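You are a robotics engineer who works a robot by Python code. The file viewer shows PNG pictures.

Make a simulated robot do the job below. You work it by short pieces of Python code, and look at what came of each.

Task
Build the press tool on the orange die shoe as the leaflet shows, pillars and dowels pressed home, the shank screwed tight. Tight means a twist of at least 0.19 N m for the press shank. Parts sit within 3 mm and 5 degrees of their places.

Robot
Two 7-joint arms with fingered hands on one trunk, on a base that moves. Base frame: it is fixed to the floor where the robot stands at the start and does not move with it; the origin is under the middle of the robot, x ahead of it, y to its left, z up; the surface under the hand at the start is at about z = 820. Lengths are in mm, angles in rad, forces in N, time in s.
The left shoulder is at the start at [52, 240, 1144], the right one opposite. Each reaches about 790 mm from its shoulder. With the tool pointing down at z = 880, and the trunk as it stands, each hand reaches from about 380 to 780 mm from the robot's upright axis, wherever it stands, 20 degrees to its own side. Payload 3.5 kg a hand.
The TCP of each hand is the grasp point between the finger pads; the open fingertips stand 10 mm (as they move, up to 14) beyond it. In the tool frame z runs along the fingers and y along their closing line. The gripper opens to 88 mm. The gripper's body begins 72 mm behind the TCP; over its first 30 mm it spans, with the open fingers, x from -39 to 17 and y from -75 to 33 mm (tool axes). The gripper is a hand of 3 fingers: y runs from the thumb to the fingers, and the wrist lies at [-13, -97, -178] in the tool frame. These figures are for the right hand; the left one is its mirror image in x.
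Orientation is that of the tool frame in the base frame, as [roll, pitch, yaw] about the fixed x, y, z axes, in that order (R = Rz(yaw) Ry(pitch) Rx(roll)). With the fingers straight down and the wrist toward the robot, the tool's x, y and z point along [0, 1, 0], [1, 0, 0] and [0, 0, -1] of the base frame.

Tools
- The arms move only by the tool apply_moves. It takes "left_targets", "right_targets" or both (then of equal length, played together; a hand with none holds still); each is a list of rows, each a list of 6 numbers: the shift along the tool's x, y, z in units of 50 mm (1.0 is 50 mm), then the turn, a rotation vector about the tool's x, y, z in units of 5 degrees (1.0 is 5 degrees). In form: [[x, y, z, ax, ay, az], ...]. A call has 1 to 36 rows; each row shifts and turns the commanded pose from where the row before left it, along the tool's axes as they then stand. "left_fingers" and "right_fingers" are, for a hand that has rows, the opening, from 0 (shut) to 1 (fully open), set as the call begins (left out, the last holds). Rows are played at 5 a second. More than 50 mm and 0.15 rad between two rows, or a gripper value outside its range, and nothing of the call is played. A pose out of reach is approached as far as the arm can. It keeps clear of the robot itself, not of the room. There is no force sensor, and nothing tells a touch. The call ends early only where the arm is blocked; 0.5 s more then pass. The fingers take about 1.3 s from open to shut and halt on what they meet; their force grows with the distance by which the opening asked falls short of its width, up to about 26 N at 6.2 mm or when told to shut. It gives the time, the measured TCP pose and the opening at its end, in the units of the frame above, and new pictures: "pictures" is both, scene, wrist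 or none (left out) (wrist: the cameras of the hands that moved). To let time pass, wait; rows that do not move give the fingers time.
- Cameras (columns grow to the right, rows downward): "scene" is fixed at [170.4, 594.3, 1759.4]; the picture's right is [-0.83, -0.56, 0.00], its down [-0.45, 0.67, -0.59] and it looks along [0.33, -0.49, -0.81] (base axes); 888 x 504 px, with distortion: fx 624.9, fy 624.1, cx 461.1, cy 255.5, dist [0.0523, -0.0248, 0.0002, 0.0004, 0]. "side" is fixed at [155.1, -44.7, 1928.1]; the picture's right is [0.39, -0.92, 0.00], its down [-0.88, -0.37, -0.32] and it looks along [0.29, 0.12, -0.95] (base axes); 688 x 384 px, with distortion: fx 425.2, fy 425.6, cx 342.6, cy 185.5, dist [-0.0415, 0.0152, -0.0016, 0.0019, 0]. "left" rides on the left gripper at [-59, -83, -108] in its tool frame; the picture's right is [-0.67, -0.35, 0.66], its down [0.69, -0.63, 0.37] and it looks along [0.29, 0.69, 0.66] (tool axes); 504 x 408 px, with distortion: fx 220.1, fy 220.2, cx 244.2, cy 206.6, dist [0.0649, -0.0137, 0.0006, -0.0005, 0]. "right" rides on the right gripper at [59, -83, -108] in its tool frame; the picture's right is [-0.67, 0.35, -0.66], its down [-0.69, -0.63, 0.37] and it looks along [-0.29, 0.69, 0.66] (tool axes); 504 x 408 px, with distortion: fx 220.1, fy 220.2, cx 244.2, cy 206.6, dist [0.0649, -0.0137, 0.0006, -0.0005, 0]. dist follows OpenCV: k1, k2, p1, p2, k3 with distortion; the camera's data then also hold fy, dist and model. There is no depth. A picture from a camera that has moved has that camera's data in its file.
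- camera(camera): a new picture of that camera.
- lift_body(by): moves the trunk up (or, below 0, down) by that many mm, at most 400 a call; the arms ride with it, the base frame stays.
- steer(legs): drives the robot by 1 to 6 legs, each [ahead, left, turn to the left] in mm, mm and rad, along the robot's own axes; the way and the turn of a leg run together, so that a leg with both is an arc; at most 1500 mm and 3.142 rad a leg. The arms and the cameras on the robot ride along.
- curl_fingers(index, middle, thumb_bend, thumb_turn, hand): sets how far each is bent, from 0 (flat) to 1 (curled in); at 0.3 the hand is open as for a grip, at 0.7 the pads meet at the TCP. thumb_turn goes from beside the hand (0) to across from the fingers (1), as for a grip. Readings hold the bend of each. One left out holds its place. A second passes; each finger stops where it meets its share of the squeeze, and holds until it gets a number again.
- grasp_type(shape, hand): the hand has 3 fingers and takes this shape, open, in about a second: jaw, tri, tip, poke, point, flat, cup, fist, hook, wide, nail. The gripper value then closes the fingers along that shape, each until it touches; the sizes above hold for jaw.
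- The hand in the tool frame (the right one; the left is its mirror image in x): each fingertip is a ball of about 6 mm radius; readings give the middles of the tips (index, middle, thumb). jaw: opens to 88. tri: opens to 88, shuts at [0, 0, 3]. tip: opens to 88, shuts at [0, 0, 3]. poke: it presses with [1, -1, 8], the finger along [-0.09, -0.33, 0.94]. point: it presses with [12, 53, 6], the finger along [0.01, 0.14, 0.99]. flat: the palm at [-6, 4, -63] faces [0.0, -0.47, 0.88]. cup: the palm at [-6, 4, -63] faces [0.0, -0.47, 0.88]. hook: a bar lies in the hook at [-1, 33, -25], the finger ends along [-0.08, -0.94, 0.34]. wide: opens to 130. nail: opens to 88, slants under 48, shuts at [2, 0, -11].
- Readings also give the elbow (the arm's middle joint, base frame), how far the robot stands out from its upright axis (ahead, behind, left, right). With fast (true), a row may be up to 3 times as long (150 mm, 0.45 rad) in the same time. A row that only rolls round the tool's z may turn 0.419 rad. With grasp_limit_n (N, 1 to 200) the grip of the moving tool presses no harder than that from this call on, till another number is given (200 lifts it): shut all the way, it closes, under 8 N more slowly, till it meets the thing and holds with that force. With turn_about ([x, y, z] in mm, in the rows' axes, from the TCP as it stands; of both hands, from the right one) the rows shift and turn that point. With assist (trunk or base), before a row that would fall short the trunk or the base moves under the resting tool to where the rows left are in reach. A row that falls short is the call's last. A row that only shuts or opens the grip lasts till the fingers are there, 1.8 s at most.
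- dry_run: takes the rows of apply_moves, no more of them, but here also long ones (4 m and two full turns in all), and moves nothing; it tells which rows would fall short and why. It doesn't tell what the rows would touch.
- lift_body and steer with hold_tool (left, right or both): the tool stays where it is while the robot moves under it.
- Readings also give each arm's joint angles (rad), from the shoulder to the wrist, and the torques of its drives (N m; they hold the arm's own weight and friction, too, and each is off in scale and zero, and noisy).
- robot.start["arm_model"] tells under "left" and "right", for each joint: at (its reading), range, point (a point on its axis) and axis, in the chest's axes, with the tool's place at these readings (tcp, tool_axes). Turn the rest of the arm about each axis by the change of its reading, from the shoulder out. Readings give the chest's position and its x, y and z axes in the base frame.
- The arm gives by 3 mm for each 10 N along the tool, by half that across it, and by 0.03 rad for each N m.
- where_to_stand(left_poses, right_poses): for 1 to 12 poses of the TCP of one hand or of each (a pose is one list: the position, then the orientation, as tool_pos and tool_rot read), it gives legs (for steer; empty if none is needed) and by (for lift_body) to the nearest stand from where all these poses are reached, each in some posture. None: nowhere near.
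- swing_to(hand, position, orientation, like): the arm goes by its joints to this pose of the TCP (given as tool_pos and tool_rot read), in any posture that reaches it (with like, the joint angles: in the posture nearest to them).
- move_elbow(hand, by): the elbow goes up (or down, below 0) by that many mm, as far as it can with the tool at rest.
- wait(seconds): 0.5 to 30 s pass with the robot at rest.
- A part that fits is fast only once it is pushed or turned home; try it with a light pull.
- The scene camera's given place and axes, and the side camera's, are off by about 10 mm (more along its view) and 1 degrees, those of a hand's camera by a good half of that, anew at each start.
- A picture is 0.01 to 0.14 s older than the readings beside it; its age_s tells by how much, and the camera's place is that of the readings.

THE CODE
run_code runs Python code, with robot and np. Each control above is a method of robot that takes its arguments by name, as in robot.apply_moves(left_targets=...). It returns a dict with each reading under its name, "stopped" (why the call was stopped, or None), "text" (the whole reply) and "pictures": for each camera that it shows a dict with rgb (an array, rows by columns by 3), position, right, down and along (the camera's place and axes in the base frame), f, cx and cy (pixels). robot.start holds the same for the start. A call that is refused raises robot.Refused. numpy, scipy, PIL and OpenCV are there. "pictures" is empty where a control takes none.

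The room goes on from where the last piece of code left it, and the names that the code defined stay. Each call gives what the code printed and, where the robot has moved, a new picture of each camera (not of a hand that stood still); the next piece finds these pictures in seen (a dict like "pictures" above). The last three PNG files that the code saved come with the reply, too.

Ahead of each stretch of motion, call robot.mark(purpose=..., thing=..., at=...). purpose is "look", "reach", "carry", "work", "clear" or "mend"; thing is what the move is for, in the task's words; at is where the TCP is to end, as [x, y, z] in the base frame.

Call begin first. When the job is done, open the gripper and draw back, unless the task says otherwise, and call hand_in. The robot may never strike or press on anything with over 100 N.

Request:
begin()

```text
The code runs in /workdir/runs/start0.
t: 0.0
left_tool_pos: [342.3, 314.9, 1132.7]
left_tool_rot: [3.141, 0.001, 1.571]
left_gripper_width: 87.4
left_shape: jaw
left_bend: [0.3, 0.3, 0.3, 0.97]
left_fingertips: [[-4.7, 49.4, 2.2], [9.0, 49.7, 2.8], [-0.4, -49.4, 1.6]]
left_joint angles: [0.01, 1.709, 0.822, 2.393, 2.25, -1.85, 1.508]
left_joint torques: [4.07, 7.83, 4.26, -2.47, -0.21, 0.16, 0.03]
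left_elbow: [81.7, 534.6, 1202.3]
right_tool_pos: [342.4, 23.1, 1061.7]
right_tool_rot: [-3.141, 0.001, 1.57]
right_gripper_width: 87.5
right_shape: jaw
right_bend: [0.3, 0.3, 0.3, 0.97]
right_fingertips: [[4.3, 48.8, 2.0], [-9.7, 50.1, 3.2], [0.2, -50.1, 0.9]]
right_joint angles: [2.215, 0.651, -1.449, 2.264, -2.299, 1.838, -1.613]
right_joint torques: [10.05, 3.01, 4.88, -1.36, -0.38, -0.09, 0.05]
right_elbow: [329.4, -251.9, 1329.4]
trunk travel left (down, up): [-225.0, 230.0]
robot x, y, heading: [2.1, 4.6, 0.006]
stands out: [407.0, 230.0, 606.0, 318.0]
chest position: [15.0, 1.4, 1148.8]
chest axes: [[0.9899, -0.0002, -0.1419], [0.0, 1.0, -0.0014], [0.1419, 0.0014, 0.9899]]
at 0 s; pictures: scene, right, left, side
```

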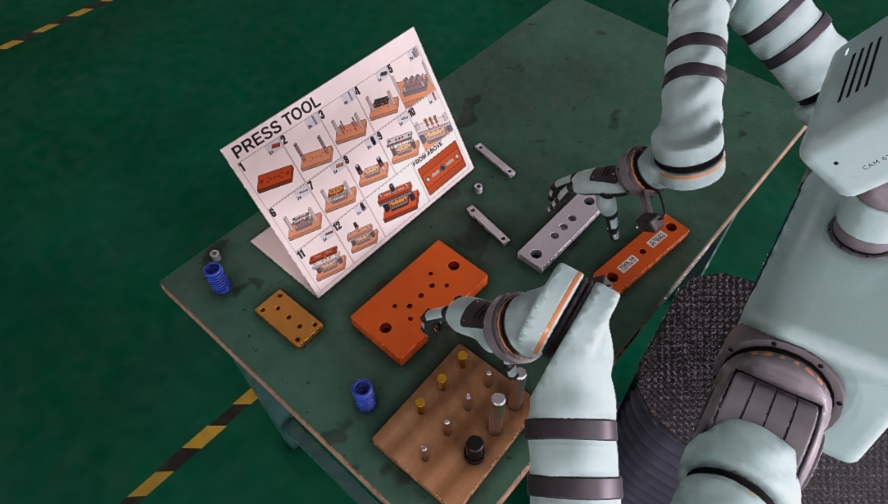

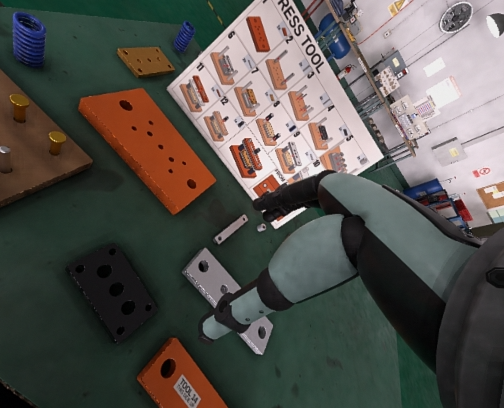

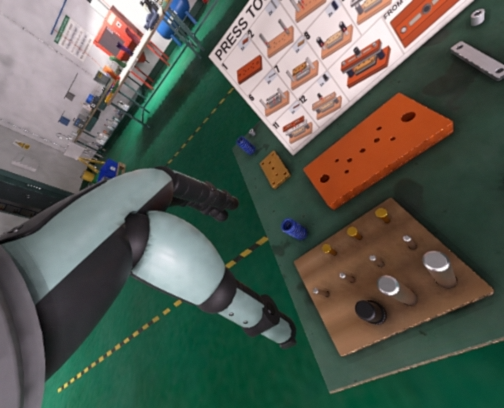

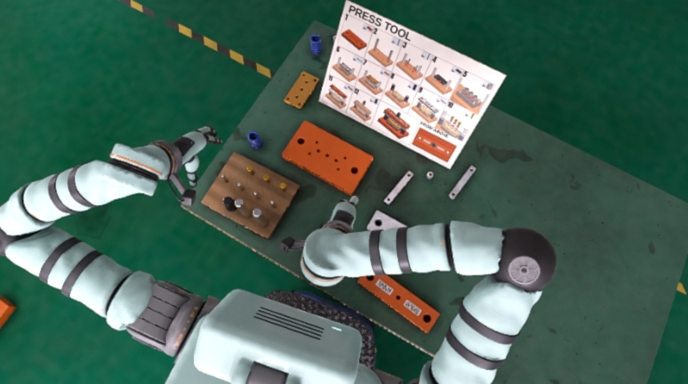

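```python
from PIL import Image
import cv2, os
S=robot.start
print(S.keys())
for k,v in S['pictures'].items():
    print(k,{a:(b if a!='rgb' else b.shape) for a,b in v.items()})
print(S['arm_model'])
def crop(img,box,s,name):
    im=Image.fromarray(img).crop(box)
    im=im.resize((int(im.width*s),int(im.height*s)),Image.LANCZOS); im.save(name); return im
crop(S['pictures']['scene']['rgb'],(210,15,490,305),4.5,'a.png')
crop(S['pictures']['side']['rgb'],(310,0,520,175),6,'b.png')
crop(S['pictures']['right']['rgb'],(160,0,390,230),5,'c.png')
```

```text
dict_keys(['stopped', 'text', 't', 'left_tool_pos', 'left_tool_rot', 'left_gripper_width', 'left_shape', 'left_bend', 'left_fingertips', 'left_joint angles', 'left_joint torques', 'left_elbow', 'right_tool_pos', 'right_tool_rot', 'right_gripper_width', 'right_shape', 'right_bend', 'right_fingertips', 'right_joint angles', 'right_joint torques', 'right_elbow', 'trunk travel left (down, up)', 'robot x, y, heading', 'stands out', 'chest position', 'chest axes', 'pictures', 'arm_model'])
scene {'position': array([ 170.4,  594.3, 1759.4]), 'right': array([-0.8301, -0.5576,  0.    ]), 'down': array([-0.4507,  0.671 , -0.5887]), 'along': array([ 0.3283, -0.4887, -0.8083]), 'f': 624.9, 'cx': 461.1, 'cy': 255.5, 'fy': 624.1, 'dist': array([ 0.0523, -0.0248,  0.0002,  0.0004,  0.    ]), 'model': 'radial', 'age_s': 0.039, 'rgb': (504, 888, 3)}
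right {'position': array([ 259.1,   80.8, 1170.4]), 'right': array([ 0.3517, -0.6691,  0.6547]), 'down': array([-0.6295, -0.6866, -0.3637]), 'along': array([ 0.6928, -0.2843, -0.6626]), 'f': 220.1, 'cx': 244.2, 'cy': 206.6, 'fy': 220.2, 'dist': array([ 0.0649, -0.0137,  0.0006, -0.0005,  0.    ]), 'model': 'radial', 'age_s': 0.029, 'rgb': (408, 504, 3)}
left {'position': array([ 258.3,  257. , 1240.7]), 'right': array([-0.3474, -0.6695, -0.6566]), 'down': array([-0.6308,  0.685 , -0.3646]), 'along': array([ 0.6938,  0.2875, -0.6602]), 'f': 220.1, 'cx': 244.2, 'cy': 206.6, 'fy': 220.2, 'dist': array([ 0.0649, -0.0137,  0.0006, -0.0005,  0.    ]), 'model': 'radial', 'age_s': 0.03, 'rgb': (408, 504, 3)}
side {'position': array([ 155.1,  -44.7, 1928.1]), 'right': array([ 0.3855, -0.9227,  0.    ]), 'down': array([-0.8756, -0.3659, -0.3154]), 'along': array([ 0.291 ,  0.1216, -0.9489]), 'f': 425.2, 'cx': 342.6, 'cy': 185.5, 'fy': 425.6, 'dist': array([-0.0415,  0.0152, -0.0016,  0.0019,  0.    ]), 'model': 'radial', 'age_s': 0.039, 'rgb': (384, 688, 3)}
{'left': {'at': [0.01012, 1.70903, 0.8224, 2.39337, 2.25025, -1.85092, 1.50709], 'range': [[-1.15192, 2.96706], [-0.40143, 2.56563], [-2.56563, 2.56563], [0.03491, 2.51327], [-2.86234, 2.86234], [-2.86234, 2.86234], [-3.00197, 3.00197]], 'point': [[37.3, 171.4, 1.2], [37.5, 238.8, 1.3], [37.6, 328.2, 13.8], [57.2, 533.9, 64.4], [113.2, 478.3, 119.0], [201.8, 323.5, 196.2], [240.9, 323.7, 157.5]], 'axis': [[0.0008, -0.9549, -0.2969], [0.9999, -0.0028, 0.0119], [-0.0011, -0.9903, -0.1392], [0.7411, 0.0927, -0.665], [-0.456, 0.7965, -0.3971], [-0.9633, -0.0545, -0.2629], [-0.711, -0.0025, 0.7032]], 'slides': [False, False, False, False, False, False, False], 'tcp': [323.4, 311.4, 34.2], 'tool_axes': [[-0.0003, 1.0, 0.0033], [0.9895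, -0.0001, 0.1446], [0.1446, 0.0033, -0.9895]]}, 'right': {'at': [2.2143, 0.65136, -1.4495, 2.26334, -2.2986, 1.83801, -1.61286], 'range': [[-1.15192, 2.96706], [-0.40143, 2.56563], [-2.56563, 2.56563], [0.03491, 2.51327], [-2.86234, 2.86234], [-2.86234, 2.86234], [-3.00197, 3.00197]], 'point': [[37.4, -174.7, 0.7], [53.2, -232.7, 31.1], [121.0, -247.4, 89.0], [284.8, -253.5, 224.6], [275.5, -160.5, 202.7], [212.4, 6.2, 125.3], [251.4, 6.4, 86.6]], 'axis': [[-0.0005, -0.9558, 0.2942], [0.6017, -0.2352, -0.7633], [0.7498, -0.163, 0.6413], [-0.6306, 0.1175, 0.7672], [-0.3245, 0.858, -0.3982], [-0.2549, 0.0382, -0.9662], [0.7095, 0.002, -0.7047]], 'slides': [False, False, False, False, False, False, False], 'tcp': [333.6, 19.4, -36.9], 'tool_axes': [[-0.0009, 1.0, 0.002], [0.9898, 0.0006, 0.1425], [0.1425, 0.0021, -0.9898]]}}
at 0 s; pictures: a.png, b.png, c.png
```

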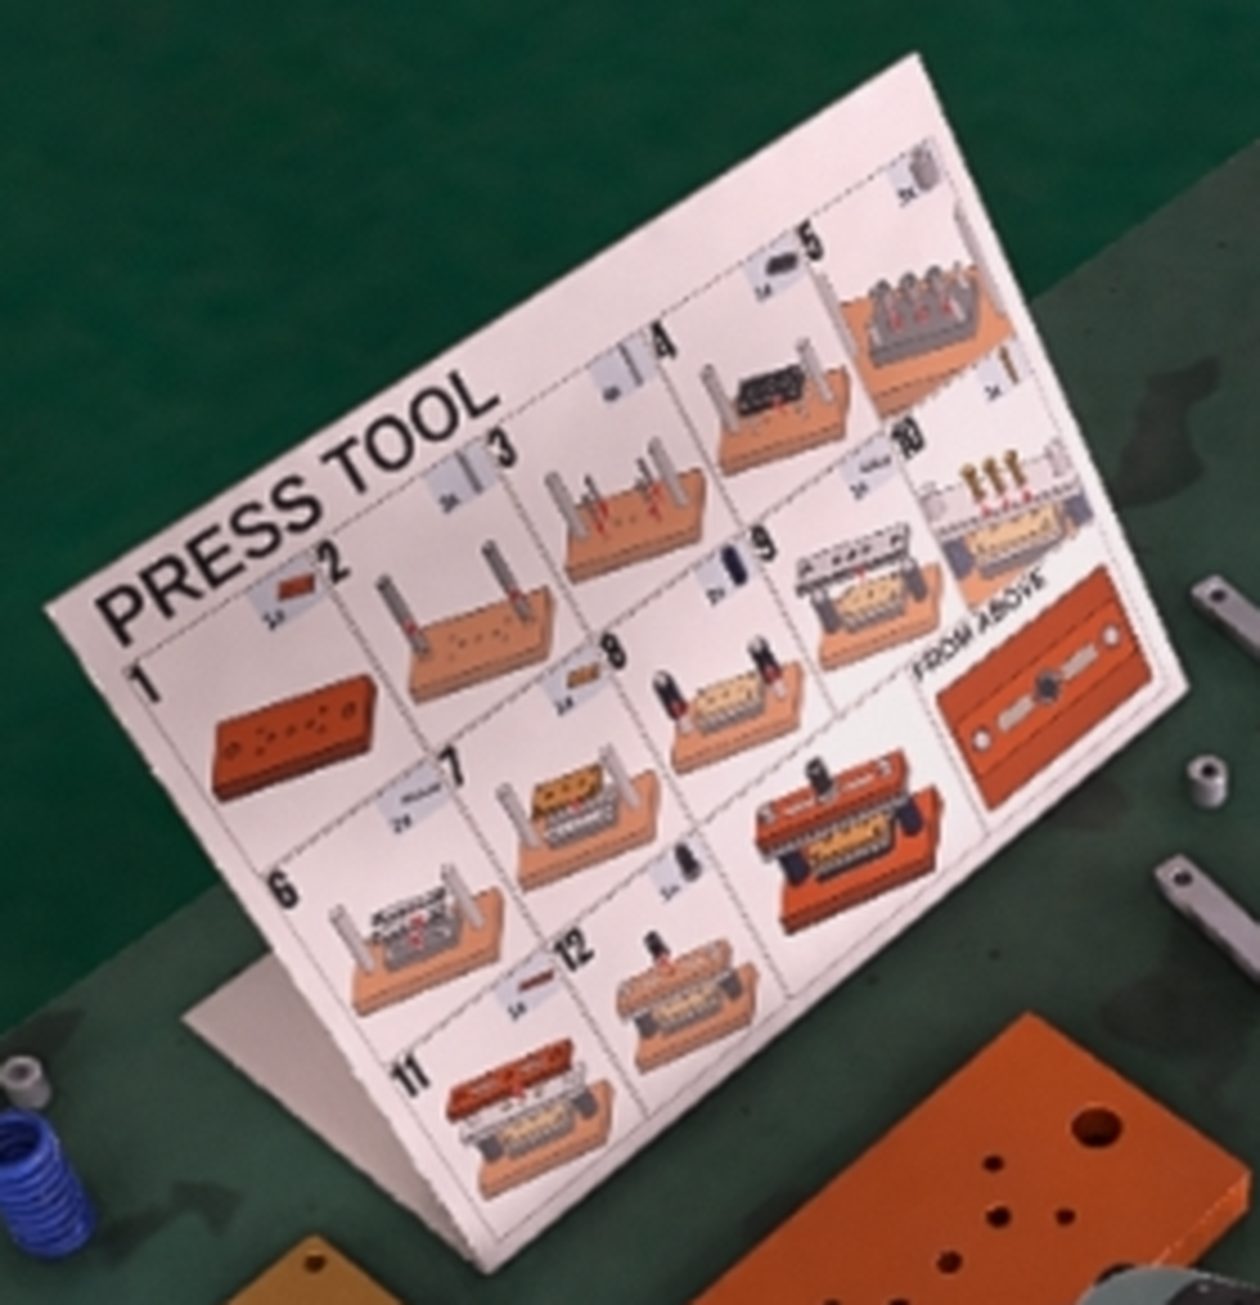

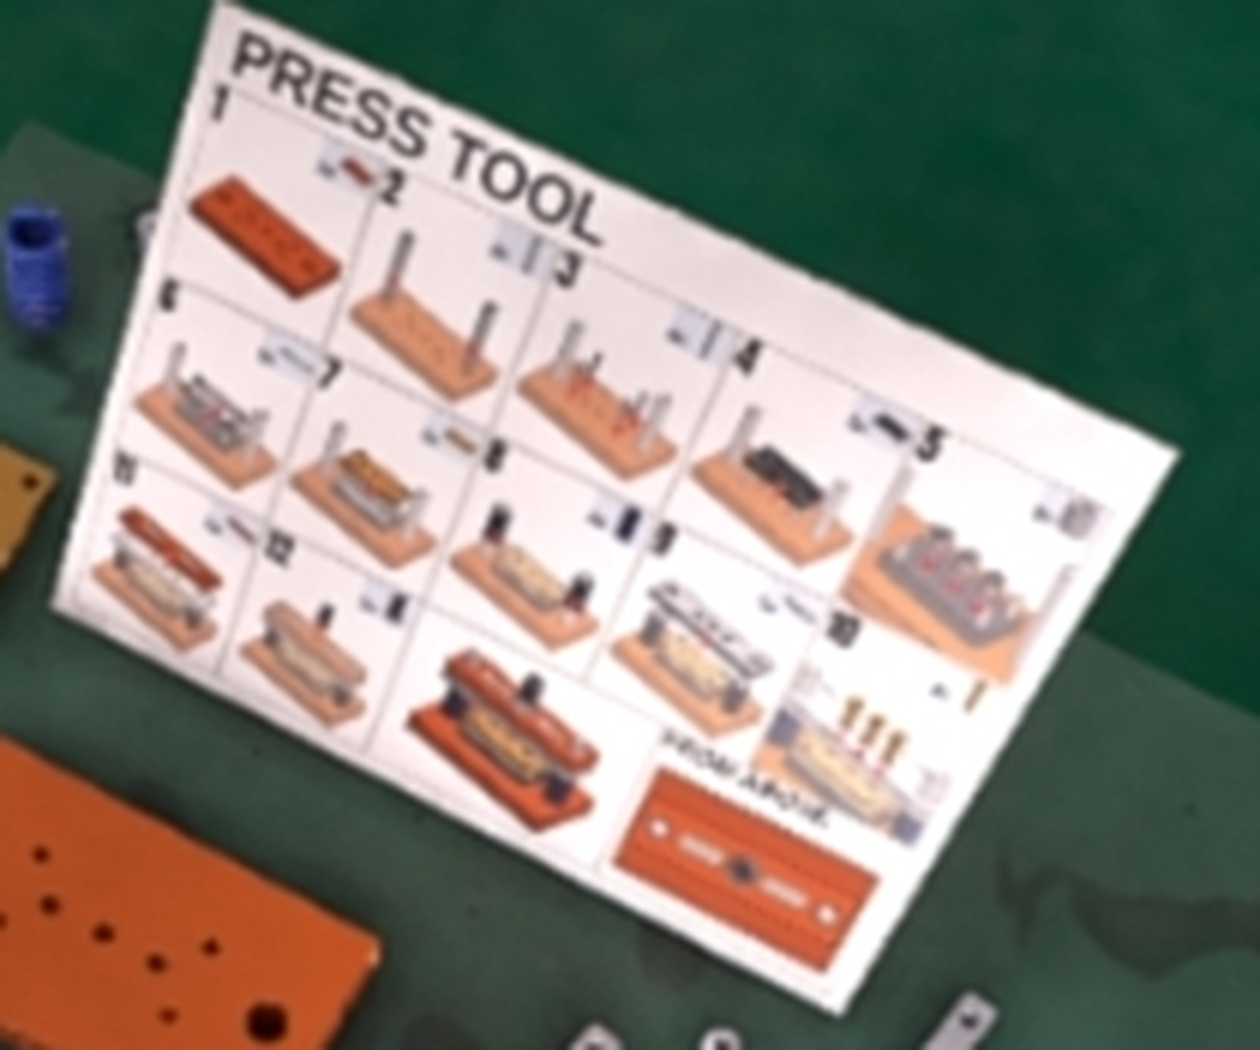

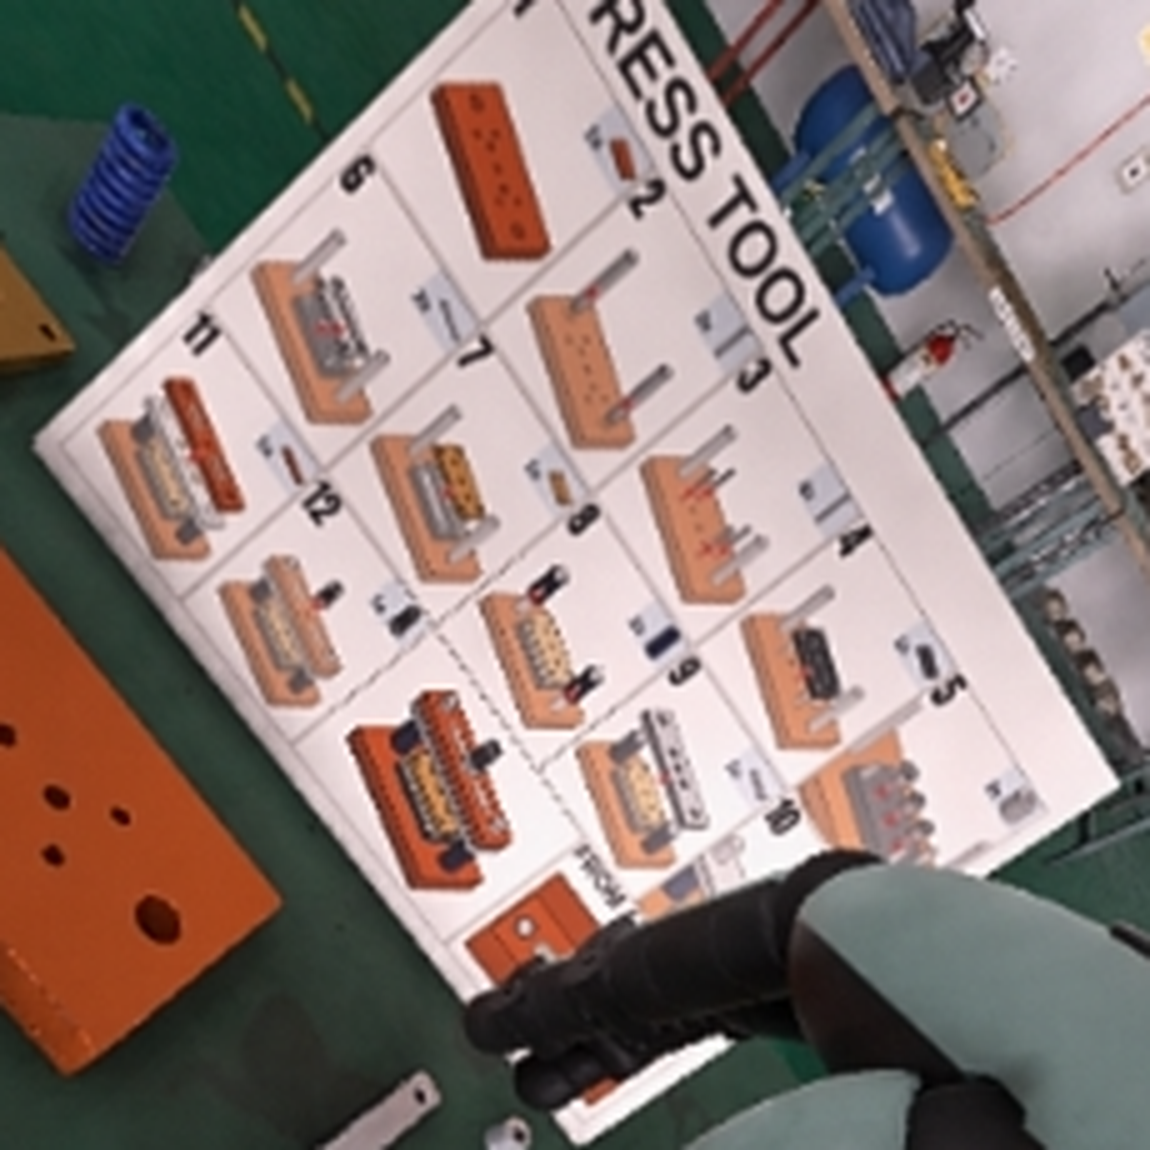

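```python
import time
def grab(cam,n=6):
    ims=[];P=None
    for i in range(n):
        r=robot.camera(camera=cam); P=r['pictures'][cam]; ims.append(P['rgb'].astype(np.float32))
    P=dict(P); P['rgb']=np.clip(np.mean(ims,0),0,255).astype(np.uint8); P['f32']=np.mean(ims,0); P['r']=r
    return P
t0=time.time()
P0={c:grab(c,8) for c in ['scene','side','left','right']}
print(time.time()-t0, P0['left']['r']['t'])
def rect(img,quad,W,H,name):
    M=cv2.getPerspectiveTransform(np.float32(quad),np.float32([[0,0],[W,0],[W,H],[0,H]]))
    o=cv2.warpPerspective(img,M,(W,H),flags=cv2.INTER_LANCZOS4); Image.fromarray(o).save(name); return o
rect(P0['scene']['rgb'],[[220,150],[414,26],[474,167],[318,298]],1600,1100,'a.png')
crop(P0['scene']['rgb'],(150,200,560,504),3.5,'b.png')
crop(P0['scene']['rgb'],(420,110,720,320),4.5,'c.png')
```

```text
Traceback (most recent call last):
  File "code2", line 11, in <module>
    print(time.time()-t0, P0['left']['r']['t'])
                          ~~~~~~~~~~~~~~~^^^^^
KeyError: 't'
at 0 s; pictures: none, as the robot has not moved
```

```python
print(P0['left']['r'].keys(), P0['left']['r']['text'])
def rect(img,quad,W,H,name):
    M=cv2.getPerspectiveTransform(np.float32(quad),np.float32([[0,0],[W,0],[W,H],[0,H]]))
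    o=cv2.warpPerspective(img,M,(W,H),flags=cv2.INTER_LANCZOS4); Image.fromarray(o).save(name); return o
rect(P0['scene']['rgb'],[[220,150],[414,26],[474,167],[318,298]],1600,1100,'a.png')
crop(P0['scene']['rgb'],(150,200,560,504),3.5,'b.png')
crop(P0['scene']['rgb'],(420,110,720,320),4.5,'c.png')
```

```text
dict_keys(['stopped', 'text', 'taken', 'pictures']) taken
at 0 s; pictures: a.png, b.png, c.png
```

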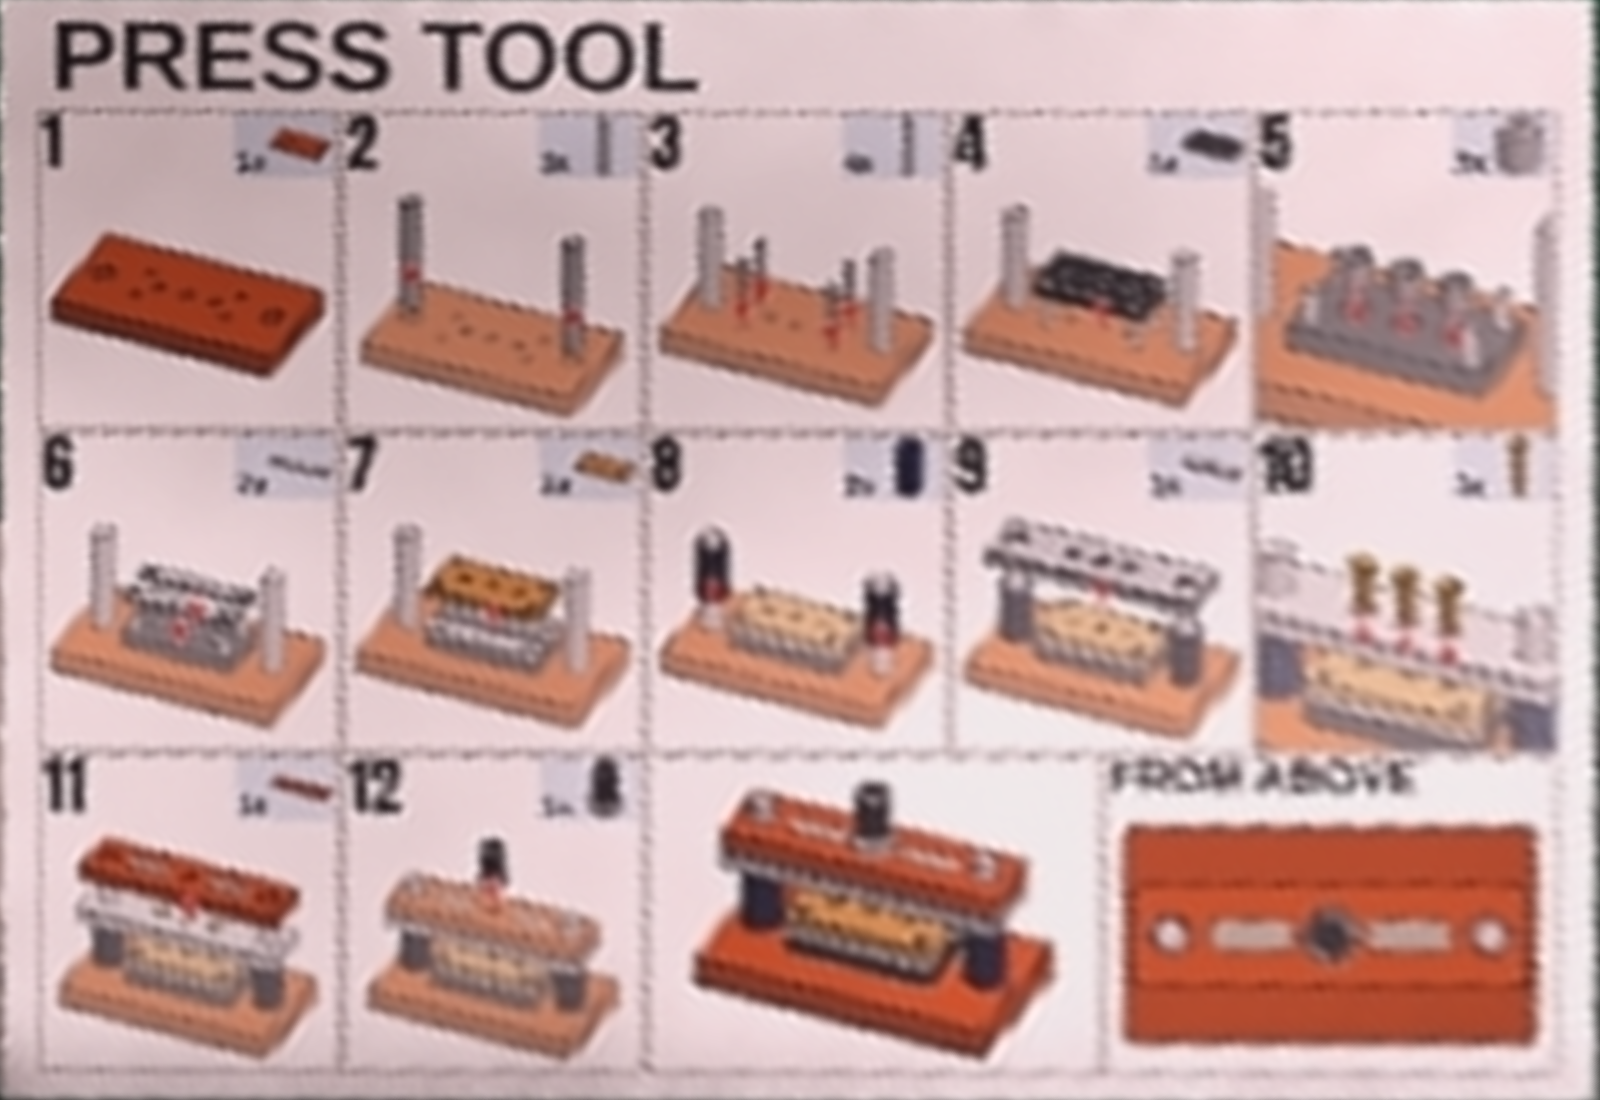

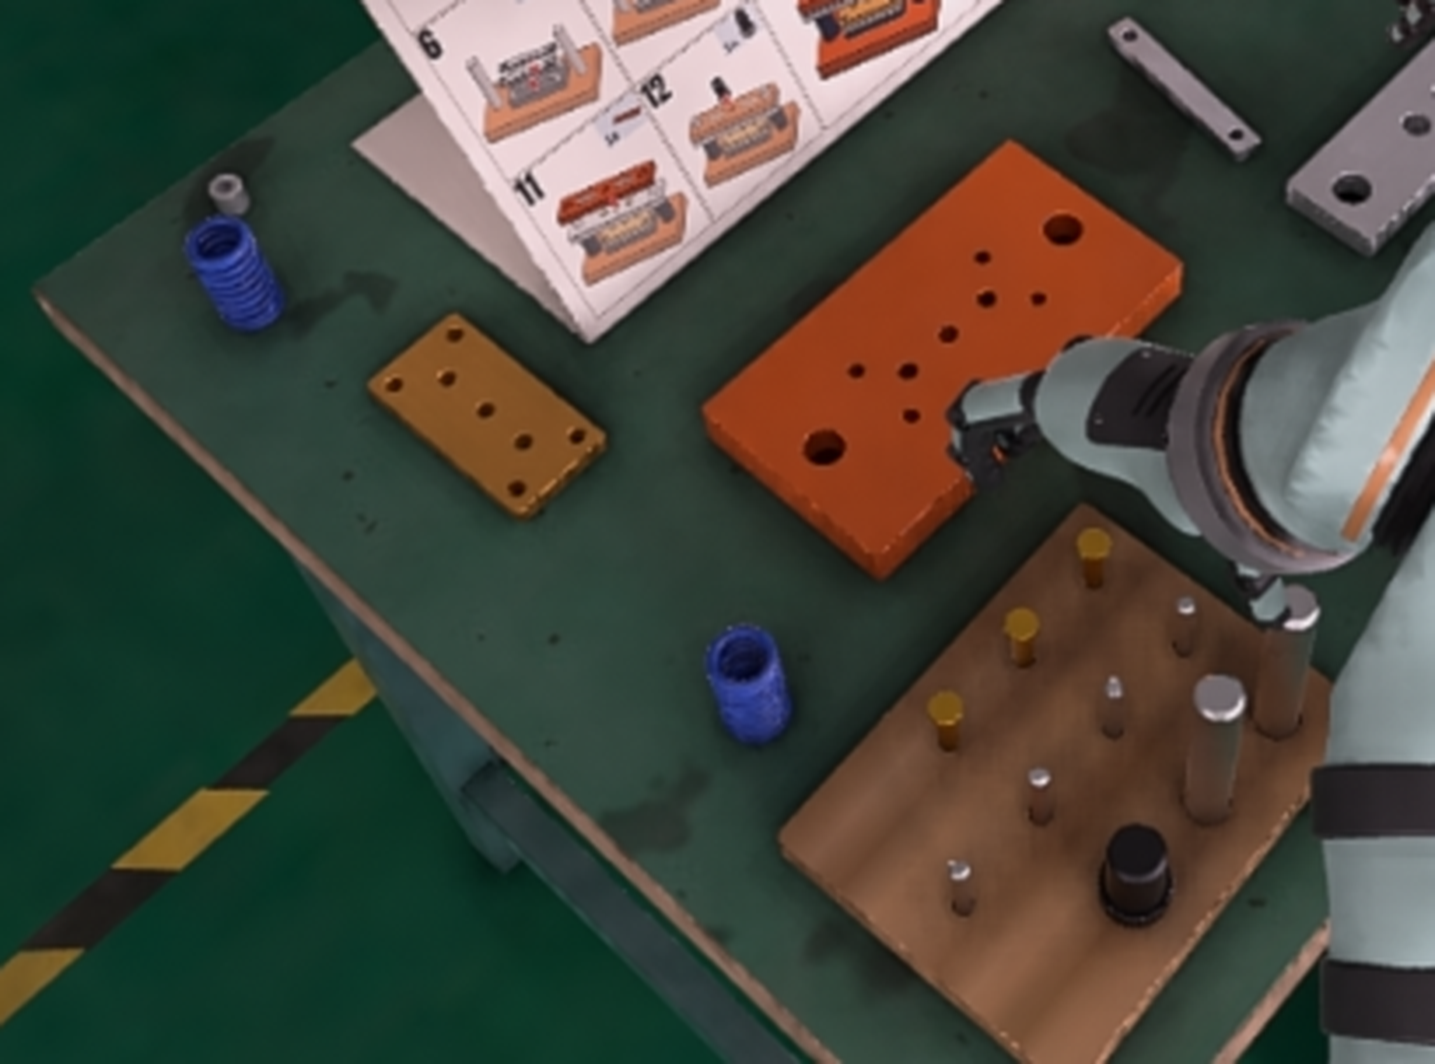

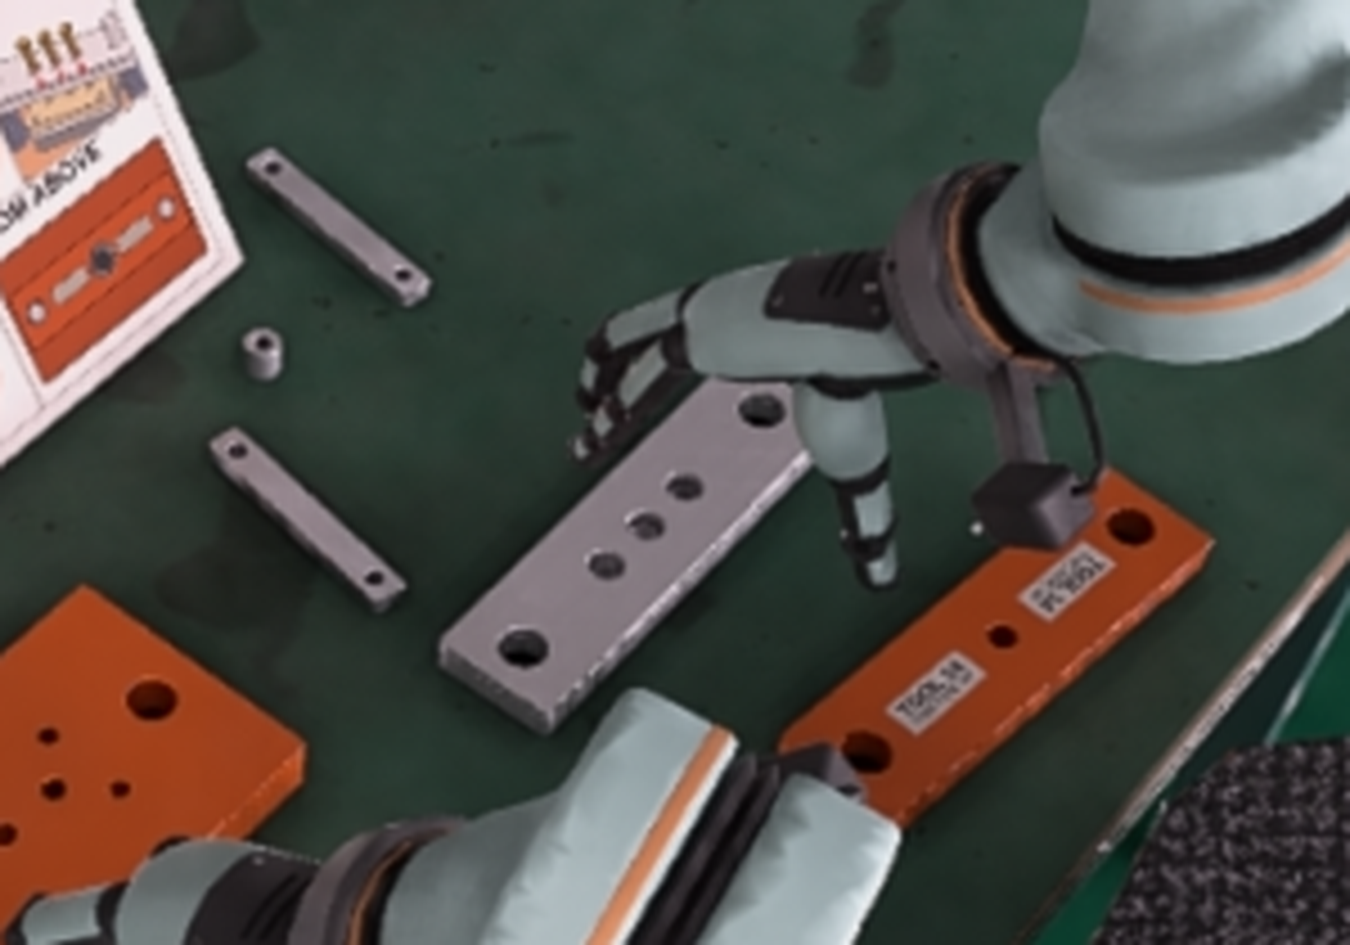

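```python
crop(P0['side']['rgb'],(170,0,520,350),4,'a.png')
crop(P0['right']['rgb'],(0,0,340,408),3.5,'b.png')
crop(P0['left']['rgb'],(220,0,504,408),3.6,'c.png')
```

```text
at 0 s; pictures: a.png, b.png, c.png
```

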